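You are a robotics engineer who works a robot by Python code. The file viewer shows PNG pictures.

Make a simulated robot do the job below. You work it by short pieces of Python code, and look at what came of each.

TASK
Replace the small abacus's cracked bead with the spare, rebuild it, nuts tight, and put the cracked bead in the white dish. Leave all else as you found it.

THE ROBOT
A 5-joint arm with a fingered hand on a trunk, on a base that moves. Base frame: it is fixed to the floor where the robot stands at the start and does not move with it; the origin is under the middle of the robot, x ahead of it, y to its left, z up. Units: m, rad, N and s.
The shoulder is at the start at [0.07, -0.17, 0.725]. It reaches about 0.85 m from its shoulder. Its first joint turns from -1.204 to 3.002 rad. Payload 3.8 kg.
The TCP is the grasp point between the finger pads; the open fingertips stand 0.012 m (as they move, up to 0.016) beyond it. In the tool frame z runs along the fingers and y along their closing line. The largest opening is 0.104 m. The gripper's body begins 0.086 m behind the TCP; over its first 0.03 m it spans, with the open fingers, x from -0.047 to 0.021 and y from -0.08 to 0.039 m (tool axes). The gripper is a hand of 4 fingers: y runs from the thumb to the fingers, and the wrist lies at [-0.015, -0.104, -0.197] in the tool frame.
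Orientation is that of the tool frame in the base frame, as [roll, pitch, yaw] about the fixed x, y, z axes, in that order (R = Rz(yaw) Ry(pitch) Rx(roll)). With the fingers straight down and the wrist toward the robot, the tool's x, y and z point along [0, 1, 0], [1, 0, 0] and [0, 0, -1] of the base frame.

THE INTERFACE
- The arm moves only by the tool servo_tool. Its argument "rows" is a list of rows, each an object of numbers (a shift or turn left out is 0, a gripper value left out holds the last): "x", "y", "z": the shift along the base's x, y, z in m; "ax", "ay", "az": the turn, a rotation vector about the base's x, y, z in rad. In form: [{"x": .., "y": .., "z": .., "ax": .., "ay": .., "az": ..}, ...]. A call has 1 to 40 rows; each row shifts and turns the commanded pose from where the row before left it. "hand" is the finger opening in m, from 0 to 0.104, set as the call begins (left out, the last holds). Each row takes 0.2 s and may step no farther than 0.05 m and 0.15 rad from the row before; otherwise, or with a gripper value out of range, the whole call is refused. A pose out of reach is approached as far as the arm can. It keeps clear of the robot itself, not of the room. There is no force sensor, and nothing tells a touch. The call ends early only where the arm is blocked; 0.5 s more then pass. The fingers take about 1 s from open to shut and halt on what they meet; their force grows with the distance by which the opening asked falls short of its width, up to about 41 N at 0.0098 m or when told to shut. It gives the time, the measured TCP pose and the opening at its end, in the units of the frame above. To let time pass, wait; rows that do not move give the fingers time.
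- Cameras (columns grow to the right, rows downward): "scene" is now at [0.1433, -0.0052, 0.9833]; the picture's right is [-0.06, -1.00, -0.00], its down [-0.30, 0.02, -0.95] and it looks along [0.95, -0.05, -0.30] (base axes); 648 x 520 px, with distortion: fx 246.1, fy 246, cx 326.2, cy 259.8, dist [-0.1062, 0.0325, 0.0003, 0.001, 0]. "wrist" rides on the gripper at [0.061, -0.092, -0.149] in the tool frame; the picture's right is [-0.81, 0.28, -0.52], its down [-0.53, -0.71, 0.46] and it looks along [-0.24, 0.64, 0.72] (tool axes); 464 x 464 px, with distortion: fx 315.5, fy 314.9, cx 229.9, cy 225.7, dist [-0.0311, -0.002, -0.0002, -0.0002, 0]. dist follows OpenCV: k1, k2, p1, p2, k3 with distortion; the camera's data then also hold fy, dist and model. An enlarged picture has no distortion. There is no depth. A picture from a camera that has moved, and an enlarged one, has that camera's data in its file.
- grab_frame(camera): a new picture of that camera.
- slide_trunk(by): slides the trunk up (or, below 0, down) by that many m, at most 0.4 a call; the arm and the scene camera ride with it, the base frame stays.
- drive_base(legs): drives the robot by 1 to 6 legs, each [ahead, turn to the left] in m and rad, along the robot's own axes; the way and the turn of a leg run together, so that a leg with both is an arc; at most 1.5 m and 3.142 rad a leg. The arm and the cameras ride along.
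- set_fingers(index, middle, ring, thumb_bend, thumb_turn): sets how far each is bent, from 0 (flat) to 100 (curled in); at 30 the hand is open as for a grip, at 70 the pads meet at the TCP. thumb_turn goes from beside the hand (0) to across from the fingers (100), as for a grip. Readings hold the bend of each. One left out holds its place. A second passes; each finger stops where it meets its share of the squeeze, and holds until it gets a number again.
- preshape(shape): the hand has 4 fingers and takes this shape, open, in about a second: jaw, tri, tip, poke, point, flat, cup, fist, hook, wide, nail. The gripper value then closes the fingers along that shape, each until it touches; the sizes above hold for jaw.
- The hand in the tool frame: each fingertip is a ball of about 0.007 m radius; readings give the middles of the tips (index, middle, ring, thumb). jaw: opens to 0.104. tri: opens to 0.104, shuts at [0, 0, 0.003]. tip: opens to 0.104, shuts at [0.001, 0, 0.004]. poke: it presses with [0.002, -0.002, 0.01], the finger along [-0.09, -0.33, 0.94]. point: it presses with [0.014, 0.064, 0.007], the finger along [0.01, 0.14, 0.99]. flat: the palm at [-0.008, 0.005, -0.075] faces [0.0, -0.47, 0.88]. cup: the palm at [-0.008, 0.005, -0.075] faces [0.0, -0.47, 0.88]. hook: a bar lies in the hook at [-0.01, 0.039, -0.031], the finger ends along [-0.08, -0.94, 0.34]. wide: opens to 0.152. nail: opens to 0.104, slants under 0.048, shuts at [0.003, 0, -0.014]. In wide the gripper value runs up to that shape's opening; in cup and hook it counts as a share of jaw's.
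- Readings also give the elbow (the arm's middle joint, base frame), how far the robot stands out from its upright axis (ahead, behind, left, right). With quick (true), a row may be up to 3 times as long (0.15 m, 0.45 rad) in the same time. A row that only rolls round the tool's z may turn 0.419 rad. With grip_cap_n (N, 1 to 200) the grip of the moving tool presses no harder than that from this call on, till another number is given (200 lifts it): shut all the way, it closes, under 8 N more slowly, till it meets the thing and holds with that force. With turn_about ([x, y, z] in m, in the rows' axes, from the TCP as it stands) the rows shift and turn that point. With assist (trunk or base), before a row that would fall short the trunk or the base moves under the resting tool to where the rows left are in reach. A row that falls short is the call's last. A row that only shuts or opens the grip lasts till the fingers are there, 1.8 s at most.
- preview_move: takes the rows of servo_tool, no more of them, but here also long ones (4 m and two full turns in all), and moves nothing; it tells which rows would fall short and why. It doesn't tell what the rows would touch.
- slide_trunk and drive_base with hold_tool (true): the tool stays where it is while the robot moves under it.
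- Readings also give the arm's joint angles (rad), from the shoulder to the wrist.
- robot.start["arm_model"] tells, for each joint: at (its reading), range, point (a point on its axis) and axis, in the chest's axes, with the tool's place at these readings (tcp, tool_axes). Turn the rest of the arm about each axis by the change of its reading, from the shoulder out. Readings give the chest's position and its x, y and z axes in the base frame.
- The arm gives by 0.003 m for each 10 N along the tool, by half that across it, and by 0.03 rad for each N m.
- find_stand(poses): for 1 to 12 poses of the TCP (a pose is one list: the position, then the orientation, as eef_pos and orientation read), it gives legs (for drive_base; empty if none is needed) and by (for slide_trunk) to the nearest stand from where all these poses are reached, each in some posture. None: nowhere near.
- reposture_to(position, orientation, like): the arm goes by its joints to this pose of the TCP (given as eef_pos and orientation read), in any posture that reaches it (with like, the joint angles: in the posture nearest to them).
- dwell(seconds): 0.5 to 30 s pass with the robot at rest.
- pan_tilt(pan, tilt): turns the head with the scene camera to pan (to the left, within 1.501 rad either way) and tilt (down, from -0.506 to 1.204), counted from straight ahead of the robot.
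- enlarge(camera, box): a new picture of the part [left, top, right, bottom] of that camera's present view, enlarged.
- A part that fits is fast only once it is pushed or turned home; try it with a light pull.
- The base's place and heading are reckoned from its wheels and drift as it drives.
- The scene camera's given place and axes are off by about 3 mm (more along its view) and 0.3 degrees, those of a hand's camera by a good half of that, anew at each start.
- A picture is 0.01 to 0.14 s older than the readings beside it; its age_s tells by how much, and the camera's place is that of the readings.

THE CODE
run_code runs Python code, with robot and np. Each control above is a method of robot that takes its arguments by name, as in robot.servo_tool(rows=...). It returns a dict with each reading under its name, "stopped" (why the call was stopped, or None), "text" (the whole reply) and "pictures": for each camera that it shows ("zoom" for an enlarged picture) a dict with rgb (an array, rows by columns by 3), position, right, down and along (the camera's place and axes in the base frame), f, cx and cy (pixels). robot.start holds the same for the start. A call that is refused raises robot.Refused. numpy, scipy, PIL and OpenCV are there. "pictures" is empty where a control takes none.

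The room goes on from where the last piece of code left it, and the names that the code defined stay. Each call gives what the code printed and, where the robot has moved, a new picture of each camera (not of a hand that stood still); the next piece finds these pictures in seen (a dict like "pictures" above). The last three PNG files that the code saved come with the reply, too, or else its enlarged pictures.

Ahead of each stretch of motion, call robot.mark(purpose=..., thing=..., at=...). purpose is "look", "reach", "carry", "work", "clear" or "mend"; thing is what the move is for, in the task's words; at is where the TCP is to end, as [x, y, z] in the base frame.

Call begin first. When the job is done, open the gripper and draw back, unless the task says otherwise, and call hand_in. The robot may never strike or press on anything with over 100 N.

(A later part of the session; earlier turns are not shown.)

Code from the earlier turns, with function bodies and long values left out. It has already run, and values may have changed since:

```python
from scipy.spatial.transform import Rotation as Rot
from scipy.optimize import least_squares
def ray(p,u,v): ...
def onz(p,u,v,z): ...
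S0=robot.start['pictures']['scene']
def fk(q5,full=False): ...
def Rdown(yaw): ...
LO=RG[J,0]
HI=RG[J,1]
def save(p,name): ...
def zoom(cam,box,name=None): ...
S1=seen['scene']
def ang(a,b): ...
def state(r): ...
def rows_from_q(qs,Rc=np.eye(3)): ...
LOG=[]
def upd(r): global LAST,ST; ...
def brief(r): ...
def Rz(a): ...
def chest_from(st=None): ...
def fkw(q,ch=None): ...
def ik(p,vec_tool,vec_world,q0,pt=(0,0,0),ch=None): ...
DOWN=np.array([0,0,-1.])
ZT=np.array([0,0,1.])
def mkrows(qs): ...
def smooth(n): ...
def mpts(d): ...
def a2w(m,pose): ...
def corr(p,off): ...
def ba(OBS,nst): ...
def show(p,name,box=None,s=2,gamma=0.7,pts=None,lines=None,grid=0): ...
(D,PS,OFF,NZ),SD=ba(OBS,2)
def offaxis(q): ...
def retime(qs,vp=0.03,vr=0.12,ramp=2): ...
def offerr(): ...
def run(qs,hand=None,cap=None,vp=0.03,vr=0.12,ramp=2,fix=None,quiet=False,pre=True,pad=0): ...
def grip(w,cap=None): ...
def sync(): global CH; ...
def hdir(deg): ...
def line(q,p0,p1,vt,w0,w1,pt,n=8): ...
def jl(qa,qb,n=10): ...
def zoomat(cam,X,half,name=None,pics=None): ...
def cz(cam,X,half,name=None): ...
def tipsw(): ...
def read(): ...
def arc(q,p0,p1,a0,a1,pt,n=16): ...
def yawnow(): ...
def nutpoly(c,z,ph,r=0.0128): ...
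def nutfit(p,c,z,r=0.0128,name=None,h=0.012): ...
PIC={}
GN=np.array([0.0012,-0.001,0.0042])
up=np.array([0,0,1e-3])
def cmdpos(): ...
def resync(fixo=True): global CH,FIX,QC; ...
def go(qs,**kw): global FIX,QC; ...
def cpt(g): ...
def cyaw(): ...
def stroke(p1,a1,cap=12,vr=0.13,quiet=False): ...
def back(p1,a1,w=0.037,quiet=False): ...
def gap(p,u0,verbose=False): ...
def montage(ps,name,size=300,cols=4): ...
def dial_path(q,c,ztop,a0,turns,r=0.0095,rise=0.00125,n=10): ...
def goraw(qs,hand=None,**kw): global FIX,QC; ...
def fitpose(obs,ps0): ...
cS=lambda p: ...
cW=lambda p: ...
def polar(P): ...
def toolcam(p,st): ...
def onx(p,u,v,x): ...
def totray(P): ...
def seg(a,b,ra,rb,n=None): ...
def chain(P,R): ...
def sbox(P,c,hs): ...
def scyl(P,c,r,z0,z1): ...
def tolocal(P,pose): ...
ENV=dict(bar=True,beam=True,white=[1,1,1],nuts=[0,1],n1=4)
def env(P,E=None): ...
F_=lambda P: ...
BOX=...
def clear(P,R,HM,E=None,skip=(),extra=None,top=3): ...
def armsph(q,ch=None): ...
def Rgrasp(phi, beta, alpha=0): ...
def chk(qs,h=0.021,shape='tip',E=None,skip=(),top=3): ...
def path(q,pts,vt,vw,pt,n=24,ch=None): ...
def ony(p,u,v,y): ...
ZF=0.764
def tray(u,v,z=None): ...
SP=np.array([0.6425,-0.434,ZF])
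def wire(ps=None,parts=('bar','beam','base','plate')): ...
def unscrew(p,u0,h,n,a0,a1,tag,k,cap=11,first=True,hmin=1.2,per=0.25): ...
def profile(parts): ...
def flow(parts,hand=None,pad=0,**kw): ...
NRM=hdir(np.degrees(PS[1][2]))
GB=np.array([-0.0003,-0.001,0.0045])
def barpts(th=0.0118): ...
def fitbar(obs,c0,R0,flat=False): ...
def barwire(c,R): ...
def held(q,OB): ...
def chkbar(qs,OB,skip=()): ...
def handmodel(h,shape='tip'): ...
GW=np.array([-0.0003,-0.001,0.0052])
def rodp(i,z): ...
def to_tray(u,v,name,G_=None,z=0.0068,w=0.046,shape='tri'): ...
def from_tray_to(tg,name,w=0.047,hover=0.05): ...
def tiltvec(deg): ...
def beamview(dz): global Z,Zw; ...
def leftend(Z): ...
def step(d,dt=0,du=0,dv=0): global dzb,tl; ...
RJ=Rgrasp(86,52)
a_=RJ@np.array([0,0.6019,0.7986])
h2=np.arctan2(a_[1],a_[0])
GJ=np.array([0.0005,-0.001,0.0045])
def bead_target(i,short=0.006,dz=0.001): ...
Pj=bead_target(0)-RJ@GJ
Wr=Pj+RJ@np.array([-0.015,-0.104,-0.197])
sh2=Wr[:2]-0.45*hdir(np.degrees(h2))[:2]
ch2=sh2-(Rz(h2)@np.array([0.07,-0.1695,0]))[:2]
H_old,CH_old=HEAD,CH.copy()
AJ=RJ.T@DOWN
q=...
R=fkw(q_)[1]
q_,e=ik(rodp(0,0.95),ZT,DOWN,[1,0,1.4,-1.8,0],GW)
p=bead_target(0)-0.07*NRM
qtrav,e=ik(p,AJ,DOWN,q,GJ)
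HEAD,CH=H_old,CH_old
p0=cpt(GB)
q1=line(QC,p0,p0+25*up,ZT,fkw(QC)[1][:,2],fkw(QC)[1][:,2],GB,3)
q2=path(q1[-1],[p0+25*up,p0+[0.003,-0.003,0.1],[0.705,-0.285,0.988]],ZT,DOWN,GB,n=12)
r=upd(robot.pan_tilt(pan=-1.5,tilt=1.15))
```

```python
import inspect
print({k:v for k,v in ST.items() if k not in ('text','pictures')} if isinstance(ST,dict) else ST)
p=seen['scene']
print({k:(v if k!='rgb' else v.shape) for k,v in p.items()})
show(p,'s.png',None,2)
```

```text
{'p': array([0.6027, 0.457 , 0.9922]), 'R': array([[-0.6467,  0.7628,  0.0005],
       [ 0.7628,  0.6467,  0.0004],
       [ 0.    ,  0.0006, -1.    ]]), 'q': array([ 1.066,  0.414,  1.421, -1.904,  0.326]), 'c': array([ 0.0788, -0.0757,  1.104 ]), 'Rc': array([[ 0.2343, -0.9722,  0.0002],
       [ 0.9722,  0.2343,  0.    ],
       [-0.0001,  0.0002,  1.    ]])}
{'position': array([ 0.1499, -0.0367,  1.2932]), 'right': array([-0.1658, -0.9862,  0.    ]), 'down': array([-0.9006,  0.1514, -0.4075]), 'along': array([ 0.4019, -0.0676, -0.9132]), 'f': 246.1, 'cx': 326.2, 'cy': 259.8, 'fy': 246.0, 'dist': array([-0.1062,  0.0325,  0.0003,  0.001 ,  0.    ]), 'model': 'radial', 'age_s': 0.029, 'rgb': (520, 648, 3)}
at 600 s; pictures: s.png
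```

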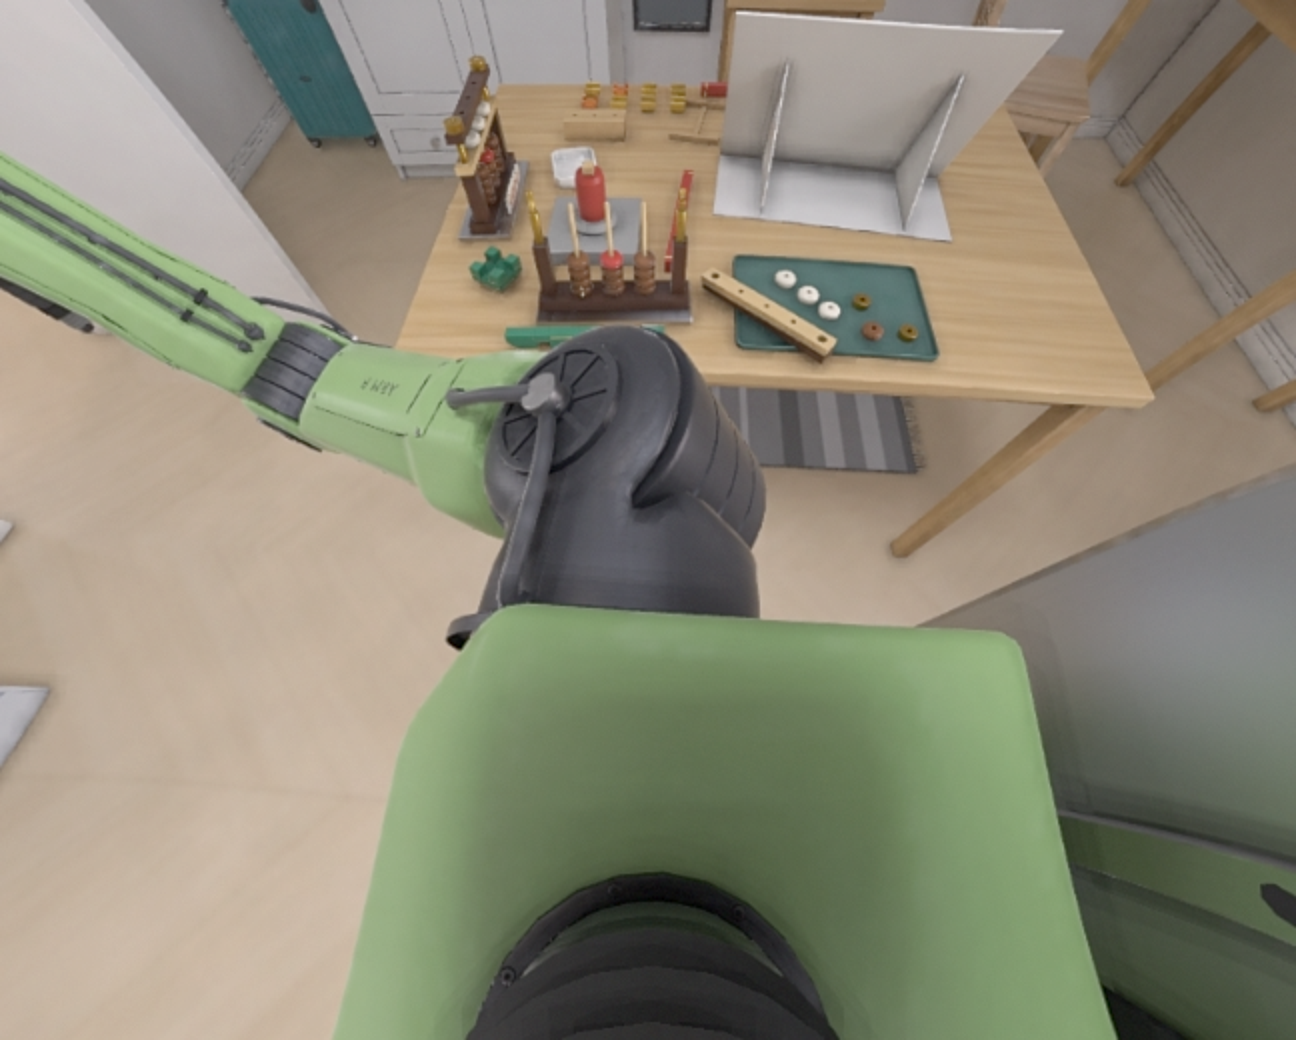

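```python
p=seen['scene']
for uv in [(462,312),(550,272),(648,233),(530,405),(648,432),(449,276),(575,200),(198,172)]:
    o,d=ray(p,*uv);print(uv,d.round(3),'az',np.degrees(np.arctan2(d[1],d[0])).round(1),onz(p,*uv,0).round(3),onz(p,*uv,0.76).round(3))
print(LAST['text'])
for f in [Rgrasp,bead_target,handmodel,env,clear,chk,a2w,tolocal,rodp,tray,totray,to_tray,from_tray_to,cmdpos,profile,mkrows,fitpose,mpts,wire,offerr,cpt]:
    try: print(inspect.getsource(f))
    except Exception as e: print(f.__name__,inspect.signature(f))
print(GJ,AJ,RJ,GW,GN,GB,ENV,BOX,D,PS,LO,HI)
print(robot.start['arm_model'])
```

```text
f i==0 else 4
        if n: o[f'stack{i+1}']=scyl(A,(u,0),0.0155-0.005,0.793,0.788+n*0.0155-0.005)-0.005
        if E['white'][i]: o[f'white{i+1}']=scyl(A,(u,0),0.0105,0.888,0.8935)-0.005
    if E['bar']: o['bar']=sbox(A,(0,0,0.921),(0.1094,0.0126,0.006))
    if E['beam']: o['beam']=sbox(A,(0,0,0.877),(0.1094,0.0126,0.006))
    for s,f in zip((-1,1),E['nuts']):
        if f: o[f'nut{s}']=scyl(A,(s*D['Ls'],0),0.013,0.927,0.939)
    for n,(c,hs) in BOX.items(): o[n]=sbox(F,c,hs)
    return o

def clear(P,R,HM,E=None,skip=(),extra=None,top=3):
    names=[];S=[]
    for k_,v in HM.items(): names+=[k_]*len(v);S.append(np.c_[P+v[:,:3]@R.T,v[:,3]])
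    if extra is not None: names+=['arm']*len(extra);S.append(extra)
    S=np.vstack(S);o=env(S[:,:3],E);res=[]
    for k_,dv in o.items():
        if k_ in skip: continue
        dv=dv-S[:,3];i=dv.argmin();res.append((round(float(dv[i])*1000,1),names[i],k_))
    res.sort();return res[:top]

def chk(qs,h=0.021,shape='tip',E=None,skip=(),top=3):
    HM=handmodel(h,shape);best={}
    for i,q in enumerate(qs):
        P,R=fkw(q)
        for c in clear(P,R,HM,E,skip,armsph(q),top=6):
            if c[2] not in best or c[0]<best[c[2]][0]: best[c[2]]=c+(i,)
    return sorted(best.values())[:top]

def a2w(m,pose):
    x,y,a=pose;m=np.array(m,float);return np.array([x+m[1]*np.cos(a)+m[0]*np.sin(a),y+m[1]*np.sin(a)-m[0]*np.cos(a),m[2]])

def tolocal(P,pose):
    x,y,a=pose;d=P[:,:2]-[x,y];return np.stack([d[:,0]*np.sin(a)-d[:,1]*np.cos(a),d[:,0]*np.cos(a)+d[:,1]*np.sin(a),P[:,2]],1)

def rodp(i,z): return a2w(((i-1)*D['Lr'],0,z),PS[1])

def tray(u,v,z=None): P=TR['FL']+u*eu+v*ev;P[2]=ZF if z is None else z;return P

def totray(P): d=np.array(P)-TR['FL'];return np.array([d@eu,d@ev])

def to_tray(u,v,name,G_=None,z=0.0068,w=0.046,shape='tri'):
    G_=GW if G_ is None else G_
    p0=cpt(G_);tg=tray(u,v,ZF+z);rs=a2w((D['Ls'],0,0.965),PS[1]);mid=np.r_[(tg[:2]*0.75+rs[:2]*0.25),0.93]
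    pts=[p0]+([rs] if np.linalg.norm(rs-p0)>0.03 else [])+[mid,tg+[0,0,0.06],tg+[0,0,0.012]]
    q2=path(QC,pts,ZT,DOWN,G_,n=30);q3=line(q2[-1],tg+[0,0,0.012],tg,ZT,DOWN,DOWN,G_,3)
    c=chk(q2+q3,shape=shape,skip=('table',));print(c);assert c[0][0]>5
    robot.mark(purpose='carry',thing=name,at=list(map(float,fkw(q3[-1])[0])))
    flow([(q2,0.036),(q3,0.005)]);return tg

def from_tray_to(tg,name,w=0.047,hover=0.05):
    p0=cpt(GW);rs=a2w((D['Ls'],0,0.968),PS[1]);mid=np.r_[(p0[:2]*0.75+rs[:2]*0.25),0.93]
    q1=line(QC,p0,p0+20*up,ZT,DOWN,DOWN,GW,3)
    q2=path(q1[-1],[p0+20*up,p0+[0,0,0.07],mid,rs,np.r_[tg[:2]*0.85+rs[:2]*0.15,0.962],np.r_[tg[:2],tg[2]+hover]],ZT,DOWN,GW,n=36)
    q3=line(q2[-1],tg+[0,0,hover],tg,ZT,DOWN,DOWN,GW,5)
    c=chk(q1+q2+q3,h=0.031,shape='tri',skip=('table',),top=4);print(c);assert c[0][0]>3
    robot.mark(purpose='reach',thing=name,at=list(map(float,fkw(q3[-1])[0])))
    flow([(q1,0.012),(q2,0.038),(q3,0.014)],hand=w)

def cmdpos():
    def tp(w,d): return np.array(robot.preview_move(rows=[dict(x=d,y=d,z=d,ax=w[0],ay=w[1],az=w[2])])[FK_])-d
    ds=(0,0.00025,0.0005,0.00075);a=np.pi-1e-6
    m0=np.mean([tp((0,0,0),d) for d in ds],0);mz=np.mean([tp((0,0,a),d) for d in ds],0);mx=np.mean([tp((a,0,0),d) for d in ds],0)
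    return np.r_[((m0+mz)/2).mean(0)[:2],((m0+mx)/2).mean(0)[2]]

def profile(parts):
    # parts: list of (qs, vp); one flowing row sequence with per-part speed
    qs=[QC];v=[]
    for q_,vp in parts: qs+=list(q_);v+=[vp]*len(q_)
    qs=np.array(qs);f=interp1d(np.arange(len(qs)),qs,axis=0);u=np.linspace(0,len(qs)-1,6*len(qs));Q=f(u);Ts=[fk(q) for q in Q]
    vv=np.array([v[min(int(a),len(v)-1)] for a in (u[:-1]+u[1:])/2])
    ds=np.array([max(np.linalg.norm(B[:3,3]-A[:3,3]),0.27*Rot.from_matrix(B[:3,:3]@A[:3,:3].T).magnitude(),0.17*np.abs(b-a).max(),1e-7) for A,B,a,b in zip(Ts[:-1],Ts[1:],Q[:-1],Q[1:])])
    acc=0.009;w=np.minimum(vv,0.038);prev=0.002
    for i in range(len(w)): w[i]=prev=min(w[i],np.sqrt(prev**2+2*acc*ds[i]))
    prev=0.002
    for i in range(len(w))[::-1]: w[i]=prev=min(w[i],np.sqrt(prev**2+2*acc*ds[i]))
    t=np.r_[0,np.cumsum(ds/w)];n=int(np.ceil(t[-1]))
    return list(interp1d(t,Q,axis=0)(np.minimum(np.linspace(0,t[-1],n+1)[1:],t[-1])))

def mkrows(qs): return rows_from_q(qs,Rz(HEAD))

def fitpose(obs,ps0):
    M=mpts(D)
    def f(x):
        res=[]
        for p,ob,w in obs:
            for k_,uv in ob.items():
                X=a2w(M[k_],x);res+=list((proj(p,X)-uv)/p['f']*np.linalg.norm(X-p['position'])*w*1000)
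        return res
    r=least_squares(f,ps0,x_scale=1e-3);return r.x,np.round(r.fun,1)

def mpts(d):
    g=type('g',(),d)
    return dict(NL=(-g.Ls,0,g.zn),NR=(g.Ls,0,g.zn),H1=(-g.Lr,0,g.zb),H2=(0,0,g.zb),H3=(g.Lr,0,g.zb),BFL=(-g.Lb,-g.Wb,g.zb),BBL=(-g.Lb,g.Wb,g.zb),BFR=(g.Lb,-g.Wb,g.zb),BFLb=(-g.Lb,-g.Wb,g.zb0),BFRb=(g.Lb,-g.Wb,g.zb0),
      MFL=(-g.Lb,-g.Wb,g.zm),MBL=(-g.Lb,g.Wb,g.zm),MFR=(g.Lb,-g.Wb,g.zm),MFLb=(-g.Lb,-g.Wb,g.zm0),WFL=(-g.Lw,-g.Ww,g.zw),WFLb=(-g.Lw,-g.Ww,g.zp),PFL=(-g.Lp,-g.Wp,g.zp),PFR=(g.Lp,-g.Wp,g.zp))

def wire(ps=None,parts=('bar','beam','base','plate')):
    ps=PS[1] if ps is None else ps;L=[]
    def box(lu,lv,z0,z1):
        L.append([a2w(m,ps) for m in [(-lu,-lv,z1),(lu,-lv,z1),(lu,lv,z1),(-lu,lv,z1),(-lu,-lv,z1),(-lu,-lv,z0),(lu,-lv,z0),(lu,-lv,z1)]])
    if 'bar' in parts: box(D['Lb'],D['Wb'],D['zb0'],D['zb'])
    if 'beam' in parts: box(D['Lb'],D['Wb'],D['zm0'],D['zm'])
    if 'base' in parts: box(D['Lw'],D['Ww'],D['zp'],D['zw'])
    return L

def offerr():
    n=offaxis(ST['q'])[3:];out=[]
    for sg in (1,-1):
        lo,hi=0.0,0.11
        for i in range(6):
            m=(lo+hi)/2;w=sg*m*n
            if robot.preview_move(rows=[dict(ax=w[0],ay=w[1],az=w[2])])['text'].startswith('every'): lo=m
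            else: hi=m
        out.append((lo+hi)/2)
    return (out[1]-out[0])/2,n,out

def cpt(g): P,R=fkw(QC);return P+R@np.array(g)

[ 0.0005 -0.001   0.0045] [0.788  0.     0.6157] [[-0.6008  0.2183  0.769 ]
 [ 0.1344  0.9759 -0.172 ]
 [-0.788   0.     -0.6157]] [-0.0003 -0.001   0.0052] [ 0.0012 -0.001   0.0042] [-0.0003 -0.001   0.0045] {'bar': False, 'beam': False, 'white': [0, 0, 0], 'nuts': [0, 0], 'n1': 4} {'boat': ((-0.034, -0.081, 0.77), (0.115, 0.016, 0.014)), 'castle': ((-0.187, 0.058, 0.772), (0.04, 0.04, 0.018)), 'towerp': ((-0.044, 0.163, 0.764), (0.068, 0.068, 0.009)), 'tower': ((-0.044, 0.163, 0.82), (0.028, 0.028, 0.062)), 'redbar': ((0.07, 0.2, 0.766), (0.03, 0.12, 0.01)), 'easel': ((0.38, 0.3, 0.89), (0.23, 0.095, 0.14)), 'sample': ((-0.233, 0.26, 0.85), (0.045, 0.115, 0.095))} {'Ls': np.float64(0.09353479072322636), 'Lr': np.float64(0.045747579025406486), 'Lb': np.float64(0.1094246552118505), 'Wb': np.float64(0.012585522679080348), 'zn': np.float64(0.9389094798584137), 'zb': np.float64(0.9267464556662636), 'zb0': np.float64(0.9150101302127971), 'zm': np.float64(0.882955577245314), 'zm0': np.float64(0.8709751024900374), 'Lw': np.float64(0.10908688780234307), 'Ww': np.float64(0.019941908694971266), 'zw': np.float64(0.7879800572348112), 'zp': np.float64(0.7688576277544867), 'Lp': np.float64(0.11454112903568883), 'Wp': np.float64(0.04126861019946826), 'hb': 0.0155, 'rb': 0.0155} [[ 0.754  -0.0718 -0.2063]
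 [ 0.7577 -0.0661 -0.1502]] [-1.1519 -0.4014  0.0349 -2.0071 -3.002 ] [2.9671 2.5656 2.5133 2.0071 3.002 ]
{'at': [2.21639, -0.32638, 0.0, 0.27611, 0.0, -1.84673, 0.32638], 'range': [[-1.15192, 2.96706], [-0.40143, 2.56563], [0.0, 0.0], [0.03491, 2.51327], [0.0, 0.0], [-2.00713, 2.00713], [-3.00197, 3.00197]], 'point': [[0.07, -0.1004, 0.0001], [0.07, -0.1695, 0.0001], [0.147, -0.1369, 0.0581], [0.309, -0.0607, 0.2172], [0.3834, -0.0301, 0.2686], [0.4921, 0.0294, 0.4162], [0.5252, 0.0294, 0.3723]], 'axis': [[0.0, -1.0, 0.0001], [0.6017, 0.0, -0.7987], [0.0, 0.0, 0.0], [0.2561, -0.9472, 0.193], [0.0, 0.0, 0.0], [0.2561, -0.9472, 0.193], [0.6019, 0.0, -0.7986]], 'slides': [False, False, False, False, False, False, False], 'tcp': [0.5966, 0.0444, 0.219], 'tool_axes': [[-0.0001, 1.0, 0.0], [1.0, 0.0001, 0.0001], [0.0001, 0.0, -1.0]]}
at 600 s; pictures: none, as the robot has not moved
```

```python
p=seen['scene'] if 'scene' in seen else robot.grab_frame(camera='scene')['pictures']['scene']
for uv in [(462,312),(550,272),(648,233),(530,405),(648,432),(449,276),(575,200),(198,172)]:
    o,d=ray(p,*uv);print(uv,d.round(3),'az',np.degrees(np.arctan2(d[1],d[0])).round(1),onz(p,*uv,0).round(3),onz(p,*uv,0.76).round(3))
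print(LAST['text'])
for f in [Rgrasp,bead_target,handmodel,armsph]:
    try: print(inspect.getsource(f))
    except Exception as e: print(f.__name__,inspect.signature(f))
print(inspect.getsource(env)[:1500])
```

```text
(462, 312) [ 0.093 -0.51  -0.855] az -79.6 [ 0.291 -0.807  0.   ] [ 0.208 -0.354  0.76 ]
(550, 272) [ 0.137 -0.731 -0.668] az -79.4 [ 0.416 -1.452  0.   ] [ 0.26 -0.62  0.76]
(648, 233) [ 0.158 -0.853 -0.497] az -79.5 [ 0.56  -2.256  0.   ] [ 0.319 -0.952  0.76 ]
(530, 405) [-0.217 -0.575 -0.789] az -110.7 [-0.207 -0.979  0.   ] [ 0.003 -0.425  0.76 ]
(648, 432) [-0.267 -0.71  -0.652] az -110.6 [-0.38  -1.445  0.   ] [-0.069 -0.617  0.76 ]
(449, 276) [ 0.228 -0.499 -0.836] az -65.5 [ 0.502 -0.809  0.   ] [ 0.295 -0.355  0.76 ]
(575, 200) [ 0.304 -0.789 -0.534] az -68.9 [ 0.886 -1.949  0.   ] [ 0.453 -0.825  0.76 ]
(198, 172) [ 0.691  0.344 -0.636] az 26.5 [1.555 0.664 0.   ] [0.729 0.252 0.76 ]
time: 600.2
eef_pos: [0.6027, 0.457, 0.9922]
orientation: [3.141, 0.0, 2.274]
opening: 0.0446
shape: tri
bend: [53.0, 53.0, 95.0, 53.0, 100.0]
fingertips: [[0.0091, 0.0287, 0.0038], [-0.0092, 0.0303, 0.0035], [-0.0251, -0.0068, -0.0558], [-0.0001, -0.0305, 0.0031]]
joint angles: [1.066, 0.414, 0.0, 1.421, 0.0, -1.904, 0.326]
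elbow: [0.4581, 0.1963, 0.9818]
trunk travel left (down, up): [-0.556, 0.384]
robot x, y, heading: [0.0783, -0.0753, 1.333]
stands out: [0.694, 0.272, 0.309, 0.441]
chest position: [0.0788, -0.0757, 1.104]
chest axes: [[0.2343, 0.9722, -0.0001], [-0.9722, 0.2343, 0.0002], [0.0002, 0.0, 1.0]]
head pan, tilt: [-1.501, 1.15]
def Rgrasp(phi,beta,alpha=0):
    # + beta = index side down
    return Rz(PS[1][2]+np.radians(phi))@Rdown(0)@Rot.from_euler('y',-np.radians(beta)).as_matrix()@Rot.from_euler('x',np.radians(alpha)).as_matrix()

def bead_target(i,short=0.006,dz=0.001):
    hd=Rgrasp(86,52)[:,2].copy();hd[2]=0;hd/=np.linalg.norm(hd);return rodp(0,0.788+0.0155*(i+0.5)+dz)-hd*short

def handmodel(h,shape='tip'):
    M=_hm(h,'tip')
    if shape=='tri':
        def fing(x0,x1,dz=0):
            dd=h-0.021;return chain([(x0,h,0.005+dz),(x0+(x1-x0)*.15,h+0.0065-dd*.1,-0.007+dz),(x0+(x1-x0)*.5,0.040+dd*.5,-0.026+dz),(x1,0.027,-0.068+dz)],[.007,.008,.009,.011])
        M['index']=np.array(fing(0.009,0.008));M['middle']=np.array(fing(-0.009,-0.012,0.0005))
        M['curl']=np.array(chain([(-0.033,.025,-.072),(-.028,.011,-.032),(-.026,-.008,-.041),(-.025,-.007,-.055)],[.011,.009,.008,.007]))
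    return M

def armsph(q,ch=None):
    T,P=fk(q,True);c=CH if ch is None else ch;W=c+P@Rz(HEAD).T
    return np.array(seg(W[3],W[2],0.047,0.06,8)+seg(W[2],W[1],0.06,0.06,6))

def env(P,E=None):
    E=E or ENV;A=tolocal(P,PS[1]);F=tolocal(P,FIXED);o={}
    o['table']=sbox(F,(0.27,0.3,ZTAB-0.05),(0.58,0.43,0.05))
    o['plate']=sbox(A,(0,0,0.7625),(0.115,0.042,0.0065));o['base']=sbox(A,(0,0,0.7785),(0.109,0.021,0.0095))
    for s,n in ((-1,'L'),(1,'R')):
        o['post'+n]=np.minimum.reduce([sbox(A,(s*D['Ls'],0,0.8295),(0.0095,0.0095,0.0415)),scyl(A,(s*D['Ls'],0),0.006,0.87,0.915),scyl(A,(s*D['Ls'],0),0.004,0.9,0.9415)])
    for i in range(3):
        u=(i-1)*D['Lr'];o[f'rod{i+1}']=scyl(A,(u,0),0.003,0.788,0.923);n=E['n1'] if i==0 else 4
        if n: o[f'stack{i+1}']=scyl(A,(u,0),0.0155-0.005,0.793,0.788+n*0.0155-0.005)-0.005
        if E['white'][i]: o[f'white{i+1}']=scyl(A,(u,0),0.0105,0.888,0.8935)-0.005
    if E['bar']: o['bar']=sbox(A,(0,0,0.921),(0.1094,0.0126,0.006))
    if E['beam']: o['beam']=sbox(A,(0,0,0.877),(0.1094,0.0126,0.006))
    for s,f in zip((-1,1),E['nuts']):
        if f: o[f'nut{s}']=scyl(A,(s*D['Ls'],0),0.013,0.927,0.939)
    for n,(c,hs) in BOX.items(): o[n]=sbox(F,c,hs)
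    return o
at 600 s; pictures: none, as the robot has not moved
```

```python
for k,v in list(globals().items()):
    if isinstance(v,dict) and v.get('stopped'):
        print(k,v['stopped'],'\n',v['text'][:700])
print([ (l['t'],l['c'].round(3)) for l in LOG[-6:]])
print(type(PIC), list(PIC.keys()) if isinstance(PIC,dict) else len(PIC))
def walk(o,name,depth=0):
    if isinstance(o,dict):
        if 'rgb' in o and 'position' in o: yield name,o
        elif depth<2:
            for k,v in o.items(): yield from walk(v,f'{name}[{k!r}]',depth+1)
    elif isinstance(o,(list,tuple)) and depth<2 and len(o)<200:
        for i,v in enumerate(o): yield from walk(v,f'{name}[{i}]',depth+1)
allp=[]
for k,v in list(globals().items()):
    if k in('allp',): continue
    for n,p_ in walk(v,k):
        if p_['rgb'].shape[:2]==(520,648) and p_.get('dist') is not None and abs(p_['f']-246.1)<1: allp.append((n,p_))
for n,p_ in allp: print(n,np.round(p_['position'],3),np.round(p_['along'],2))
print(robot.start['text'][:1500])
```

```text
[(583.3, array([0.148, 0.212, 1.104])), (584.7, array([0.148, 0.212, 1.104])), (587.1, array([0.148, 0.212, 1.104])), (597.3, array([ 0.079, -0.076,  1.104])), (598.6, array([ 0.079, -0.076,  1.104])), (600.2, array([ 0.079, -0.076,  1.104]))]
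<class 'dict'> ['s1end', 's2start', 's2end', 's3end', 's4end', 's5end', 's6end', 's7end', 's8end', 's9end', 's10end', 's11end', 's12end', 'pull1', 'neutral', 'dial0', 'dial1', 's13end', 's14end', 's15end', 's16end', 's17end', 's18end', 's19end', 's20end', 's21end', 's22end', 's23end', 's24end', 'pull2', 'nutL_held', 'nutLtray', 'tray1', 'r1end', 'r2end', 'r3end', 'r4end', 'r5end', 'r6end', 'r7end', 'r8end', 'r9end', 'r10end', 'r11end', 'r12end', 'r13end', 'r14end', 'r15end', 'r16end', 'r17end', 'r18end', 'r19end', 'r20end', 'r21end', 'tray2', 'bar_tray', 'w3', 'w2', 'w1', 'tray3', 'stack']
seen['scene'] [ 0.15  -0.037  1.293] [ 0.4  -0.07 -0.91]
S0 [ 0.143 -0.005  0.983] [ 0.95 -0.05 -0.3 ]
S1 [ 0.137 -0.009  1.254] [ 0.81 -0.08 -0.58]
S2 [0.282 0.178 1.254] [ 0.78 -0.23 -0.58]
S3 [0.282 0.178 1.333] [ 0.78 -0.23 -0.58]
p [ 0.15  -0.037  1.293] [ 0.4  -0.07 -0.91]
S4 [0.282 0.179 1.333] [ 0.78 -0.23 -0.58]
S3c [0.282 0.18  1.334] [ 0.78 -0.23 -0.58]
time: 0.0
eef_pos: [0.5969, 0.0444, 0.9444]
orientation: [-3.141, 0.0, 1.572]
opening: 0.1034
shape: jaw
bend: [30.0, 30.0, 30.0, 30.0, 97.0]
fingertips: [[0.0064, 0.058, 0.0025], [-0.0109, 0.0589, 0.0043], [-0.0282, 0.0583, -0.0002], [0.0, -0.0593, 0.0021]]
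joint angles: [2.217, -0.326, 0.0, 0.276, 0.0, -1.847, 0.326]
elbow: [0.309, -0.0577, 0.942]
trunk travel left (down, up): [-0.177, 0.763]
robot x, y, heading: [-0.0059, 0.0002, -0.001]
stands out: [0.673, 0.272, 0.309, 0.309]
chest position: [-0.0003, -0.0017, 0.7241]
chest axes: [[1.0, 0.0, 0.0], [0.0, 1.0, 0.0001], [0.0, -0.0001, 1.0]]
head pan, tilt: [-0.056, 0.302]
at 600 s; pictures: none, as the robot has not moved
```

```python
show(S0,'a.png',None,1.6);show(S1,'b.png',None,1.6)
w=robot.grab_frame(camera='wrist')['pictures']['wrist'];show(w,'c.png',None,1.6)
```

```text
at 600 s; pictures: a.png, b.png, c.png
```

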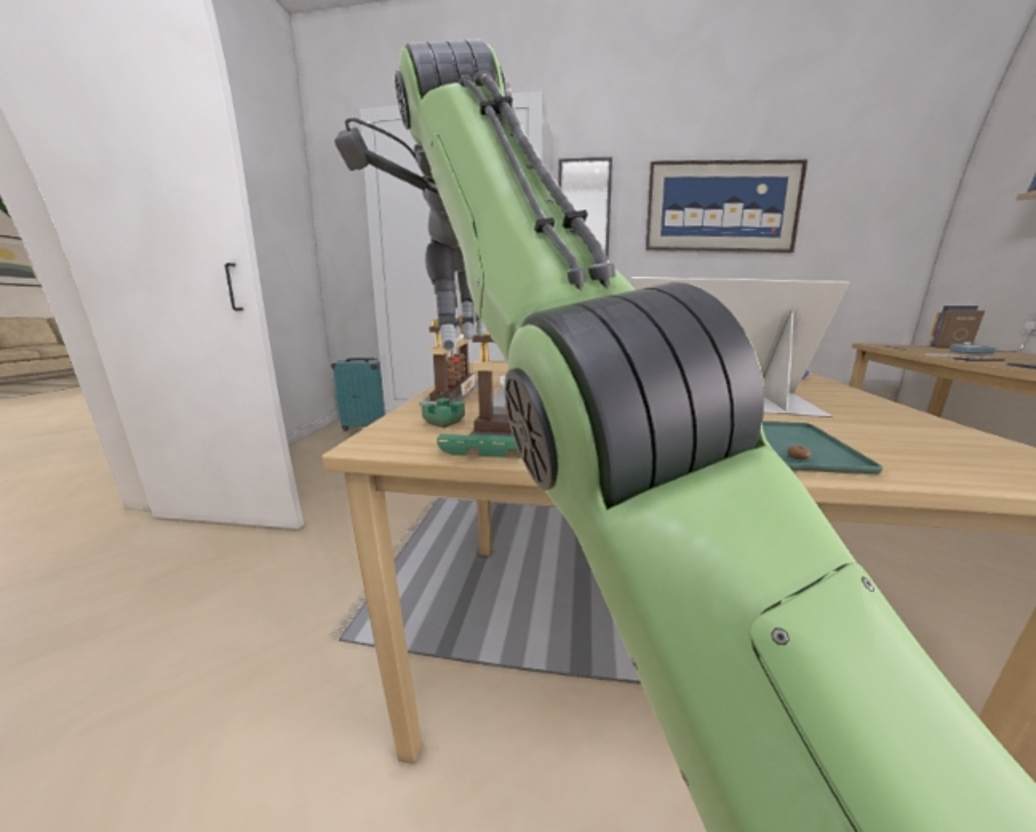

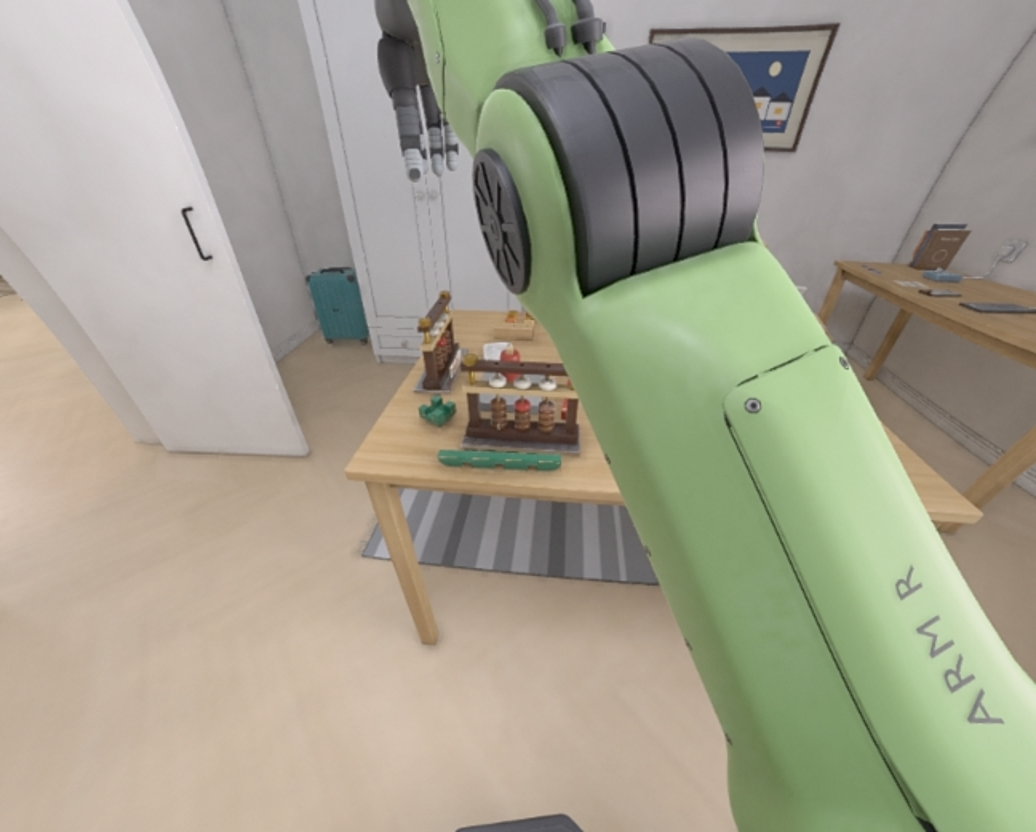

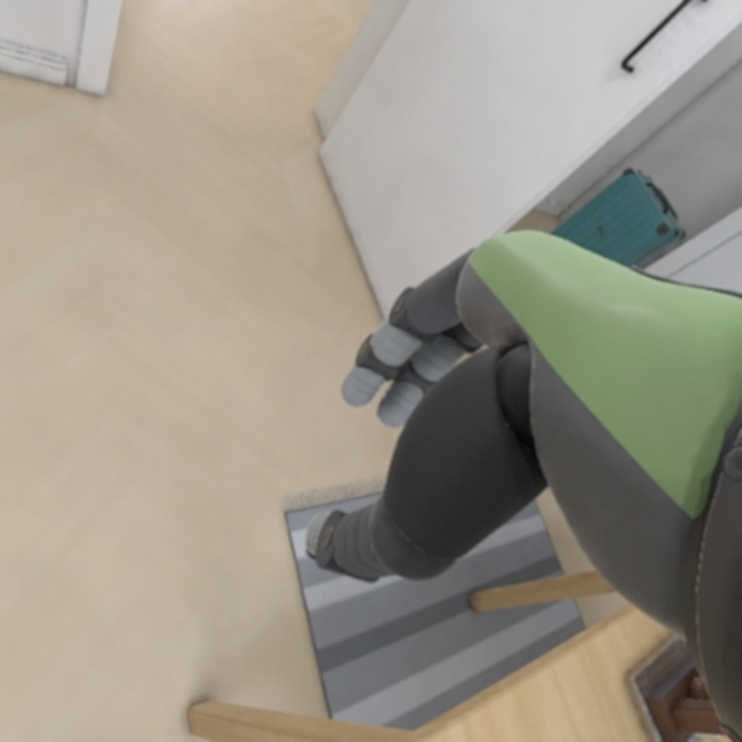

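```python
p=seen['scene']
for uv in [(380,306),(383,245),(365,200),(456,310),(420,308)]: print(uv,onz(p,*uv,0).round(3))
print('base front',[onz(S1,325,510,z).round(3) for z in (0.1,0.2,0.3)])
C0=np.array([0.0783,-0.0753]);H0=1.333
def foot(c,h,fr=0.3):
    return np.array([c+Rz(h)[:2,:2]@np.array(v) for v in [(fr,.309),(fr,-.309),(-.272,-.309),(-.272,.309)]])
def behind(c,h):
    # how far the footprint crosses the present rear line within its width
    F=foot(c,h);pts=np.vstack([F[i]*(1-s)+F[(i+1)%4]*s for i in range(4) for s in [np.linspace(0,1,30)[:,None]]])
    L=(pts-C0)@Rz(H0)[:2,:2];m=np.abs(L[:,1])<0.32
    return (-0.272-L[m,0]).max() if m.any() else -1
def fkh(q,c,h):
    T=fk(q);R=Rz(h);return c+R@T[:3,3],R@T[:3,:3]
def solve_head(S,z,tg,Rt,g,q0,h0):
    def f(x):
        h=x[5];c=np.r_[S-Rz(h)[:2,:2]@[0.07,-0.1695],z];P,R=fkh(x[:5],c,h)
        return np.r_[P+R@g-tg,0.2*Rot.from_matrix(R@Rt.T).as_rotvec()]
    r=least_squares(f,np.r_[q0,h0],bounds=(np.r_[LO,-1.5],np.r_[HI,2.0]));h=r.x[5]
    return r.x[:5],h,np.r_[S-Rz(h)[:2,:2]@[0.07,-0.1695],z],np.sqrt(2*r.cost)
tg=bead_target(0);print(tg)
q0=np.array([0.6,0,1.2,-0.8,-1.2]);
for sg in (1,-1):
    print(solve_head(np.array([0.3,-0.26]),1.05,tg,RJ,GJ,q0*[1,1,1,1,sg],0.5))
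```

```text
(380, 306) [ 0.404 -0.371  0.   ]
(383, 245) [ 0.758 -0.481  0.   ]
(365, 200) [ 1.098 -0.452  0.   ]
(456, 310) [ 0.308 -0.777  0.   ]
(420, 308) [ 0.355 -0.583  0.   ]
base front [array([ 0.271, -0.017,  0.1  ]), array([ 0.26 , -0.016,  0.2  ]), array([ 0.248, -0.016,  0.3  ])]
[ 0.7587 -0.0196  0.7968]
(array([ 0.3094, -0.0385,  2.1294, -1.3827, -1.1733]), np.float64(0.5106164576437275), array([ 0.1561, -0.1463,  1.05  ]), np.float64(7.620245091905962e-13))
(array([ 0.3094, -0.0385,  2.1294, -1.3827, -1.1733]), np.float64(0.5106164578514434), array([ 0.1561, -0.1463,  1.05  ]), np.float64(2.134339473104508e-11))
at 600 s; pictures: none, as the robot has not moved
```

```python
def phi_of(R):
    y=R[:,1];return np.degrees(np.arctan2(y[1],y[0])-PS[1][2])
print(phi_of(RJ))
_H,_C=HEAD,CH.copy()
res=[]
for z in (1.0,1.05,1.104,1.16):
  for sx in (0.30,0.35,0.40,0.45):
    for off in (0,0.02,0.04,0.07):
        sy=-0.320+(sx-0.205)*np.tan(np.radians(31))+off
        q,h,c,e=solve_head(np.array([sx,sy]),z,bead_target(0),RJ,GJ,q0*[1,1,1,1,-1],0.5)
        if e>1e-4: continue
        HEAD=h;ph=[];qq=q;ok=True;mq=1
        for zz in (0.015,0.031,0.047,0.08,0.11,0.15):
            qq,e=ik(bead_target(0)+[0,0,zz],AJ,DOWN,qq,GJ,c);ph.append(phi_of(fkw(qq,c)[1]));ok&=e<1e-4;mq=min(mq,(qq-LO).min(),(HI-qq).min())
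        tr=[]
        for uv in [(0.14,0.165),(0.185,0.158),(0.262,0.105),(0.265,0.16),(0.208,0.041)]:
            qt,e=ik(tray(*uv,ZF+0.009),AJ,DOWN,q,GJ,c);tr.append(e<1e-4)
        if ok: print(z,sx,off,'c',c[:2].round(3),'h',round(h,2),'q',q.round(2),'phi',np.round(ph,1),'m',round(mq,2),'tray',''.join('x' if t else '.' for t in tr),'beh',round(behind(c[:2],h),3))
HEAD=_H
```

```text
86.0
1.0 0.3 0 c [ 0.153 -0.154] h 0.54 q [ 0.43 -0.    2.17 -1.55 -1.13] phi [86. 86. 86. 86. 86. 86.] m 0.03 tray xx... beh 0.198
1.05 0.3 0 c [ 0.153 -0.154] h 0.54 q [ 0.31 -0.    2.12 -1.38 -1.13] phi [86. 86. 86. 86. 86. 86.] m 0.15 tray xx.x. beh 0.198
1.05 0.3 0.02 c [ 0.179 -0.105] h 0.33 q [ 0.27 -0.25  2.16 -1.4  -1.41] phi [86.4 86.8 87.2 87.8 88.2 88.5] m 0.11 tray xxxxx beh 0.141
1.104 0.3 0 c [ 0.153 -0.153] h 0.54 q [ 0.21 -0.01  2.04 -1.19 -1.14] phi [86.  86.  86.  86.1 86.1 86.1] m 0.31 tray ..xxx beh 0.197
1.104 0.35 0 c [ 0.202 -0.125] h 0.55 q [ 0.06  0.01  2.24 -1.24 -1.12] phi [86.  86.  86.  85.9 85.9 85.9] m 0.1 tray xx... beh 0.158
1.104 0.35 0.02 c [ 0.173 -0.166] h 0.92 q [-0.13  0.7   2.27 -1.22 -0.31] phi [84.1 82.2 80.5 77.3 75.2 73.1] m 0.09 tray ..... beh 0.167
1.104 0.35 0.04 c [ 0.172 -0.149] h 0.94 q [-0.24  0.87  2.3  -1.18 -0.11] phi [82.9 80.  77.6 73.6 71.  68.7] m 0.04 tray ..... beh 0.148
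1.104 0.35 0.07 c [ 0.175 -0.109] h 0.88 q [-0.34  0.98  2.33 -1.12 -0.01] phi [81.  77.5 74.7 70.3 67.5 65.1] m 0.01 tray ..... beh 0.118
1.16 0.3 0 c [ 0.152 -0.155] h 0.55 q [ 0.13  0.01  1.92 -1.   -1.13] phi [86.  86.  86.  86.  85.9 85.9] m 0.35 tray ..... beh 0.198
1.16 0.3 0.02 c [ 0.13  -0.174] h 0.79 q [ 0.05  0.39  1.96 -0.99 -0.68] phi [85.3 84.5 83.7 82.1 80.7 79. ] m 0.33 tray .x.x. beh 0.204
1.16 0.3 0.04 c [ 0.124 -0.171] h 0.89 q [-0.06  0.59  1.99 -0.98 -0.43] phi [84.7 83.3 81.9 79.  76.6 73.9] m 0.31 tray xx... beh 0.188
1.16 0.3 0.07 c [ 0.123 -0.145] h 0.92 q [-0.18  0.76  2.03 -0.93 -0.24] phi [84.1 81.8 79.6 75.2 71.8 68.3] m 0.28 tray x.... beh 0.159
1.16 0.35 0 c [ 0.202 -0.124] h 0.54 q [-0.03  0.    2.11 -1.03 -1.13] phi [86. 86. 86. 86. 86. 86.] m 0.13 tray ...x. beh 0.157
1.16 0.35 0.02 c [ 0.191 -0.121] h 0.65 q [-0.08  0.23  2.14 -1.02 -0.87] phi [85.6 85.1 84.6 83.6 82.7 81.6] m 0.11 tray .x..x beh 0.152
1.16 0.35 0.04 c [ 0.186 -0.111] h 0.72 q [-0.15  0.4   2.17 -1.   -0.67] phi [85.2 84.3 83.4 81.4 79.7 77.7] m 0.08 tray x.... beh 0.138
1.16 0.35 0.07 c [ 0.184 -0.086] h 0.75 q [-0.25  0.58  2.2  -0.95 -0.47] phi [84.8 83.3 81.7 78.4 75.6 72.5] m 0.05 tray ..... beh 0.111
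at 600 s; pictures: none, as the robot has not moved
```

```python
SR=seen['scene']
robot.mark(purpose='look',thing='floor behind the robot',at=[float(v) for v in ST['p']])
r=upd(robot.pan_tilt(pan=1.5,tilt=1.0));print(r['text'][-300:])
SL=robot.grab_frame(camera='scene')['pictures']['scene'];show(SL,'a.png',None,2)
```

```text
3, 0.9818]
trunk travel left (down, up): [-0.556, 0.384]
robot x, y, heading: [0.0783, -0.0753, 1.333]
stands out: [0.694, 0.272, 0.309, 0.441]
chest position: [0.0788, -0.0757, 1.104]
chest axes: [[0.2344, 0.9722, -0.0001], [-0.9722, 0.2344, 0.0002], [0.0002, 0.0, 1.0]]
head pan, tilt: [1.499, 1.0]
at 603 s; pictures: scene, wrist, a.png
```

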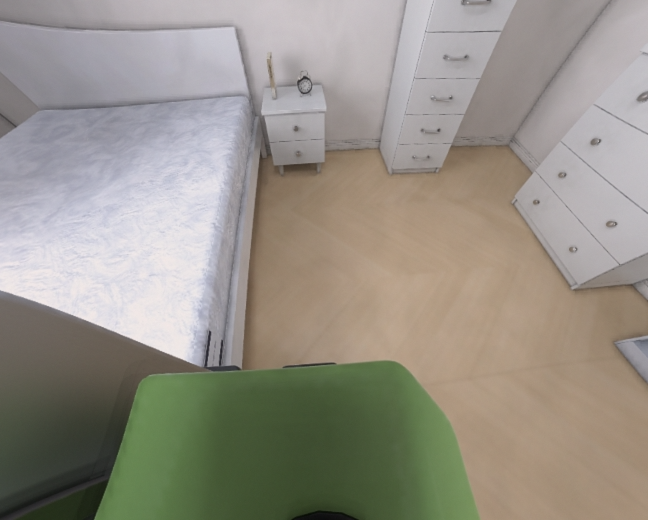

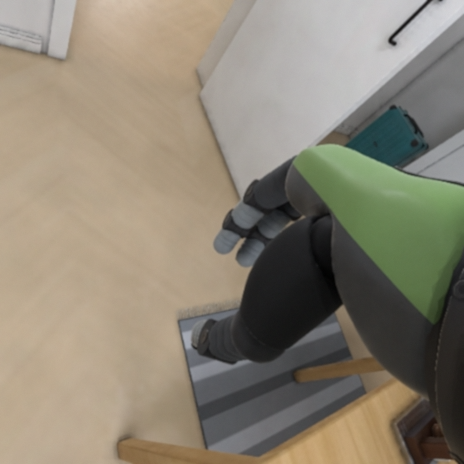

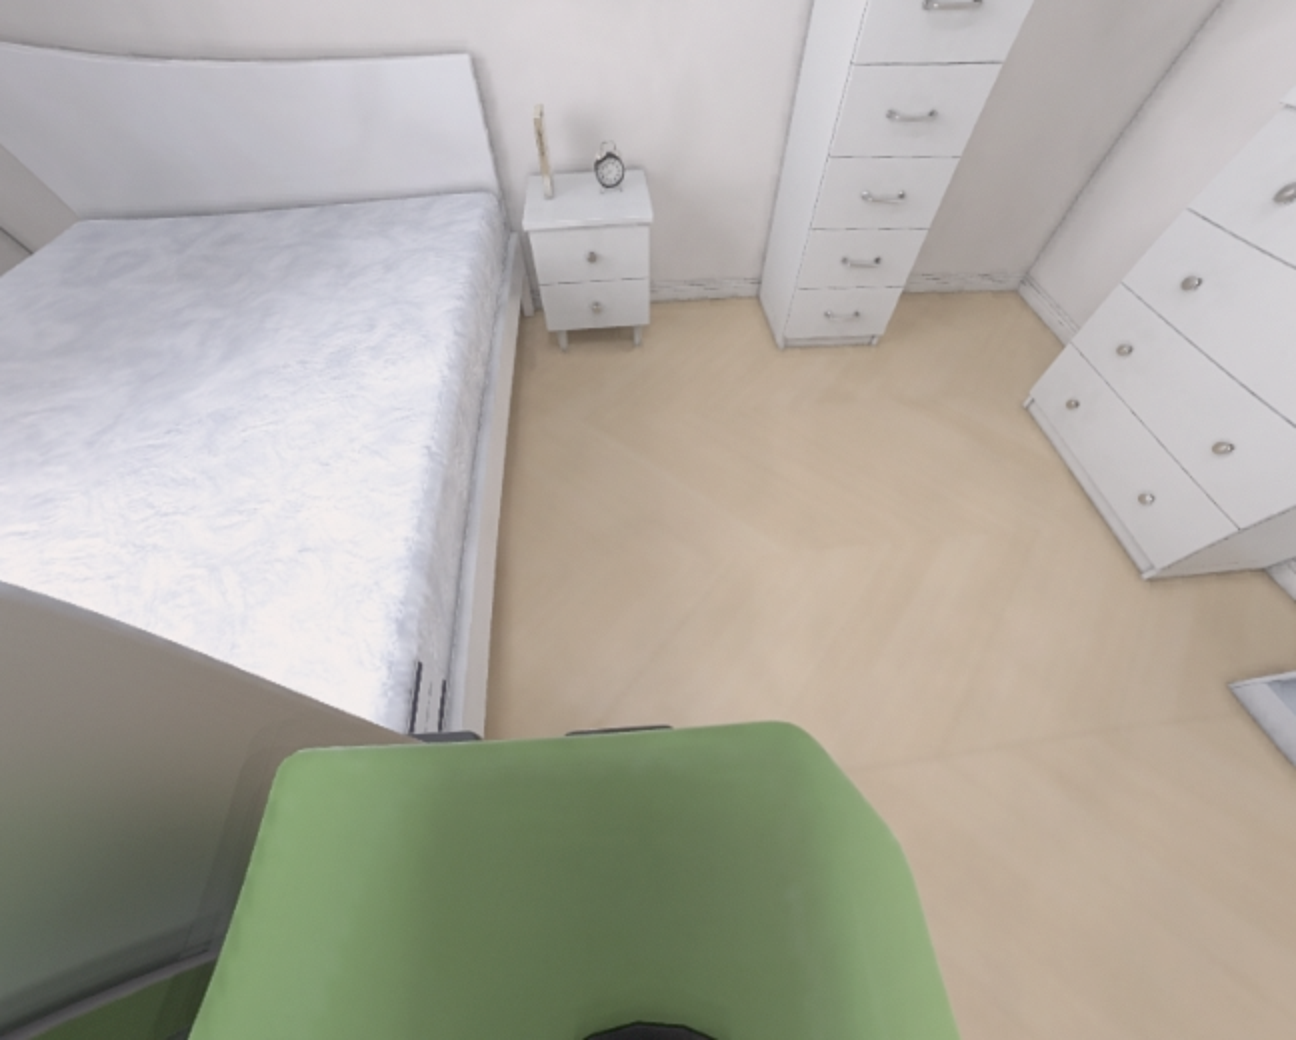

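```python
for n,uv,zs in [('wall',(350,149),[0]),('wall2',(505,145),[0]),('leg',(264,158),[0]),('railtop far',(259,118),[0.25,0.3,0.35,0.4]),('rail outer near',(243,365),[0.15,0.2,0.25,0.3,0.35]),('rail outer mid',(252,240),[0.15,0.2,0.25,0.3,0.35]),('matt far',(245,98),[0.45,0.5,0.55,0.6]),('matt near',(192,360),[0.45,0.5,0.55,0.6]),('matt left',(0,288),[0.5,0.55]),('base',(238,366),[0.1,0.2,0.3]),('wheel',(334,363),[0.1,0.2]),('wheel',(284,366),[0.1,0.2])]:
    print(n,[onz(SL,*uv,z).round(3).tolist() for z in zs])
z=zoom('scene',(150,300,350,400),'a.png')
```

```text
wall [[-1.857, 0.822, 0.0]]
wall2 [[-1.528, 2.35, 0.0]]
leg [[-1.967, 0.049, 0.0]]
railtop far [[-2.19, 0.089, 0.25], [-2.085, 0.084, 0.3], [-1.98, 0.08, 0.35], [-1.874, 0.075, 0.4]]
rail outer near [[-0.262, -0.306, 0.15], [-0.249, -0.293, 0.2], [-0.237, -0.28, 0.25], [-0.224, -0.267, 0.3], [-0.212, -0.254, 0.35]]
rail outer mid [[-0.949, -0.158, 0.15], [-0.907, -0.152, 0.2], [-0.865, -0.145, 0.25], [-0.823, -0.138, 0.3], [-0.78, -0.132, 0.35]]
matt far [[-2.137, 0.011, 0.45], [-2.011, 0.01, 0.5], [-1.884, 0.009, 0.55], [-1.757, 0.008, 0.6]]
matt near [[-0.252, -0.396, 0.45], [-0.235, -0.373, 0.5], [-0.219, -0.35, 0.55], [-0.203, -0.327, 0.6]]
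matt left [[-0.732, -1.107, 0.5], [-0.685, -1.039, 0.55]]
base [[-0.276, -0.342, 0.1], [-0.251, -0.314, 0.2], [-0.226, -0.286, 0.3]]
wheel [[-0.159, 0.09, 0.1], [-0.143, 0.082, 0.2]]
wheel [[-0.215, -0.135, 0.1], [-0.195, -0.124, 0.2]]
at 603 s; pictures: a.png
```

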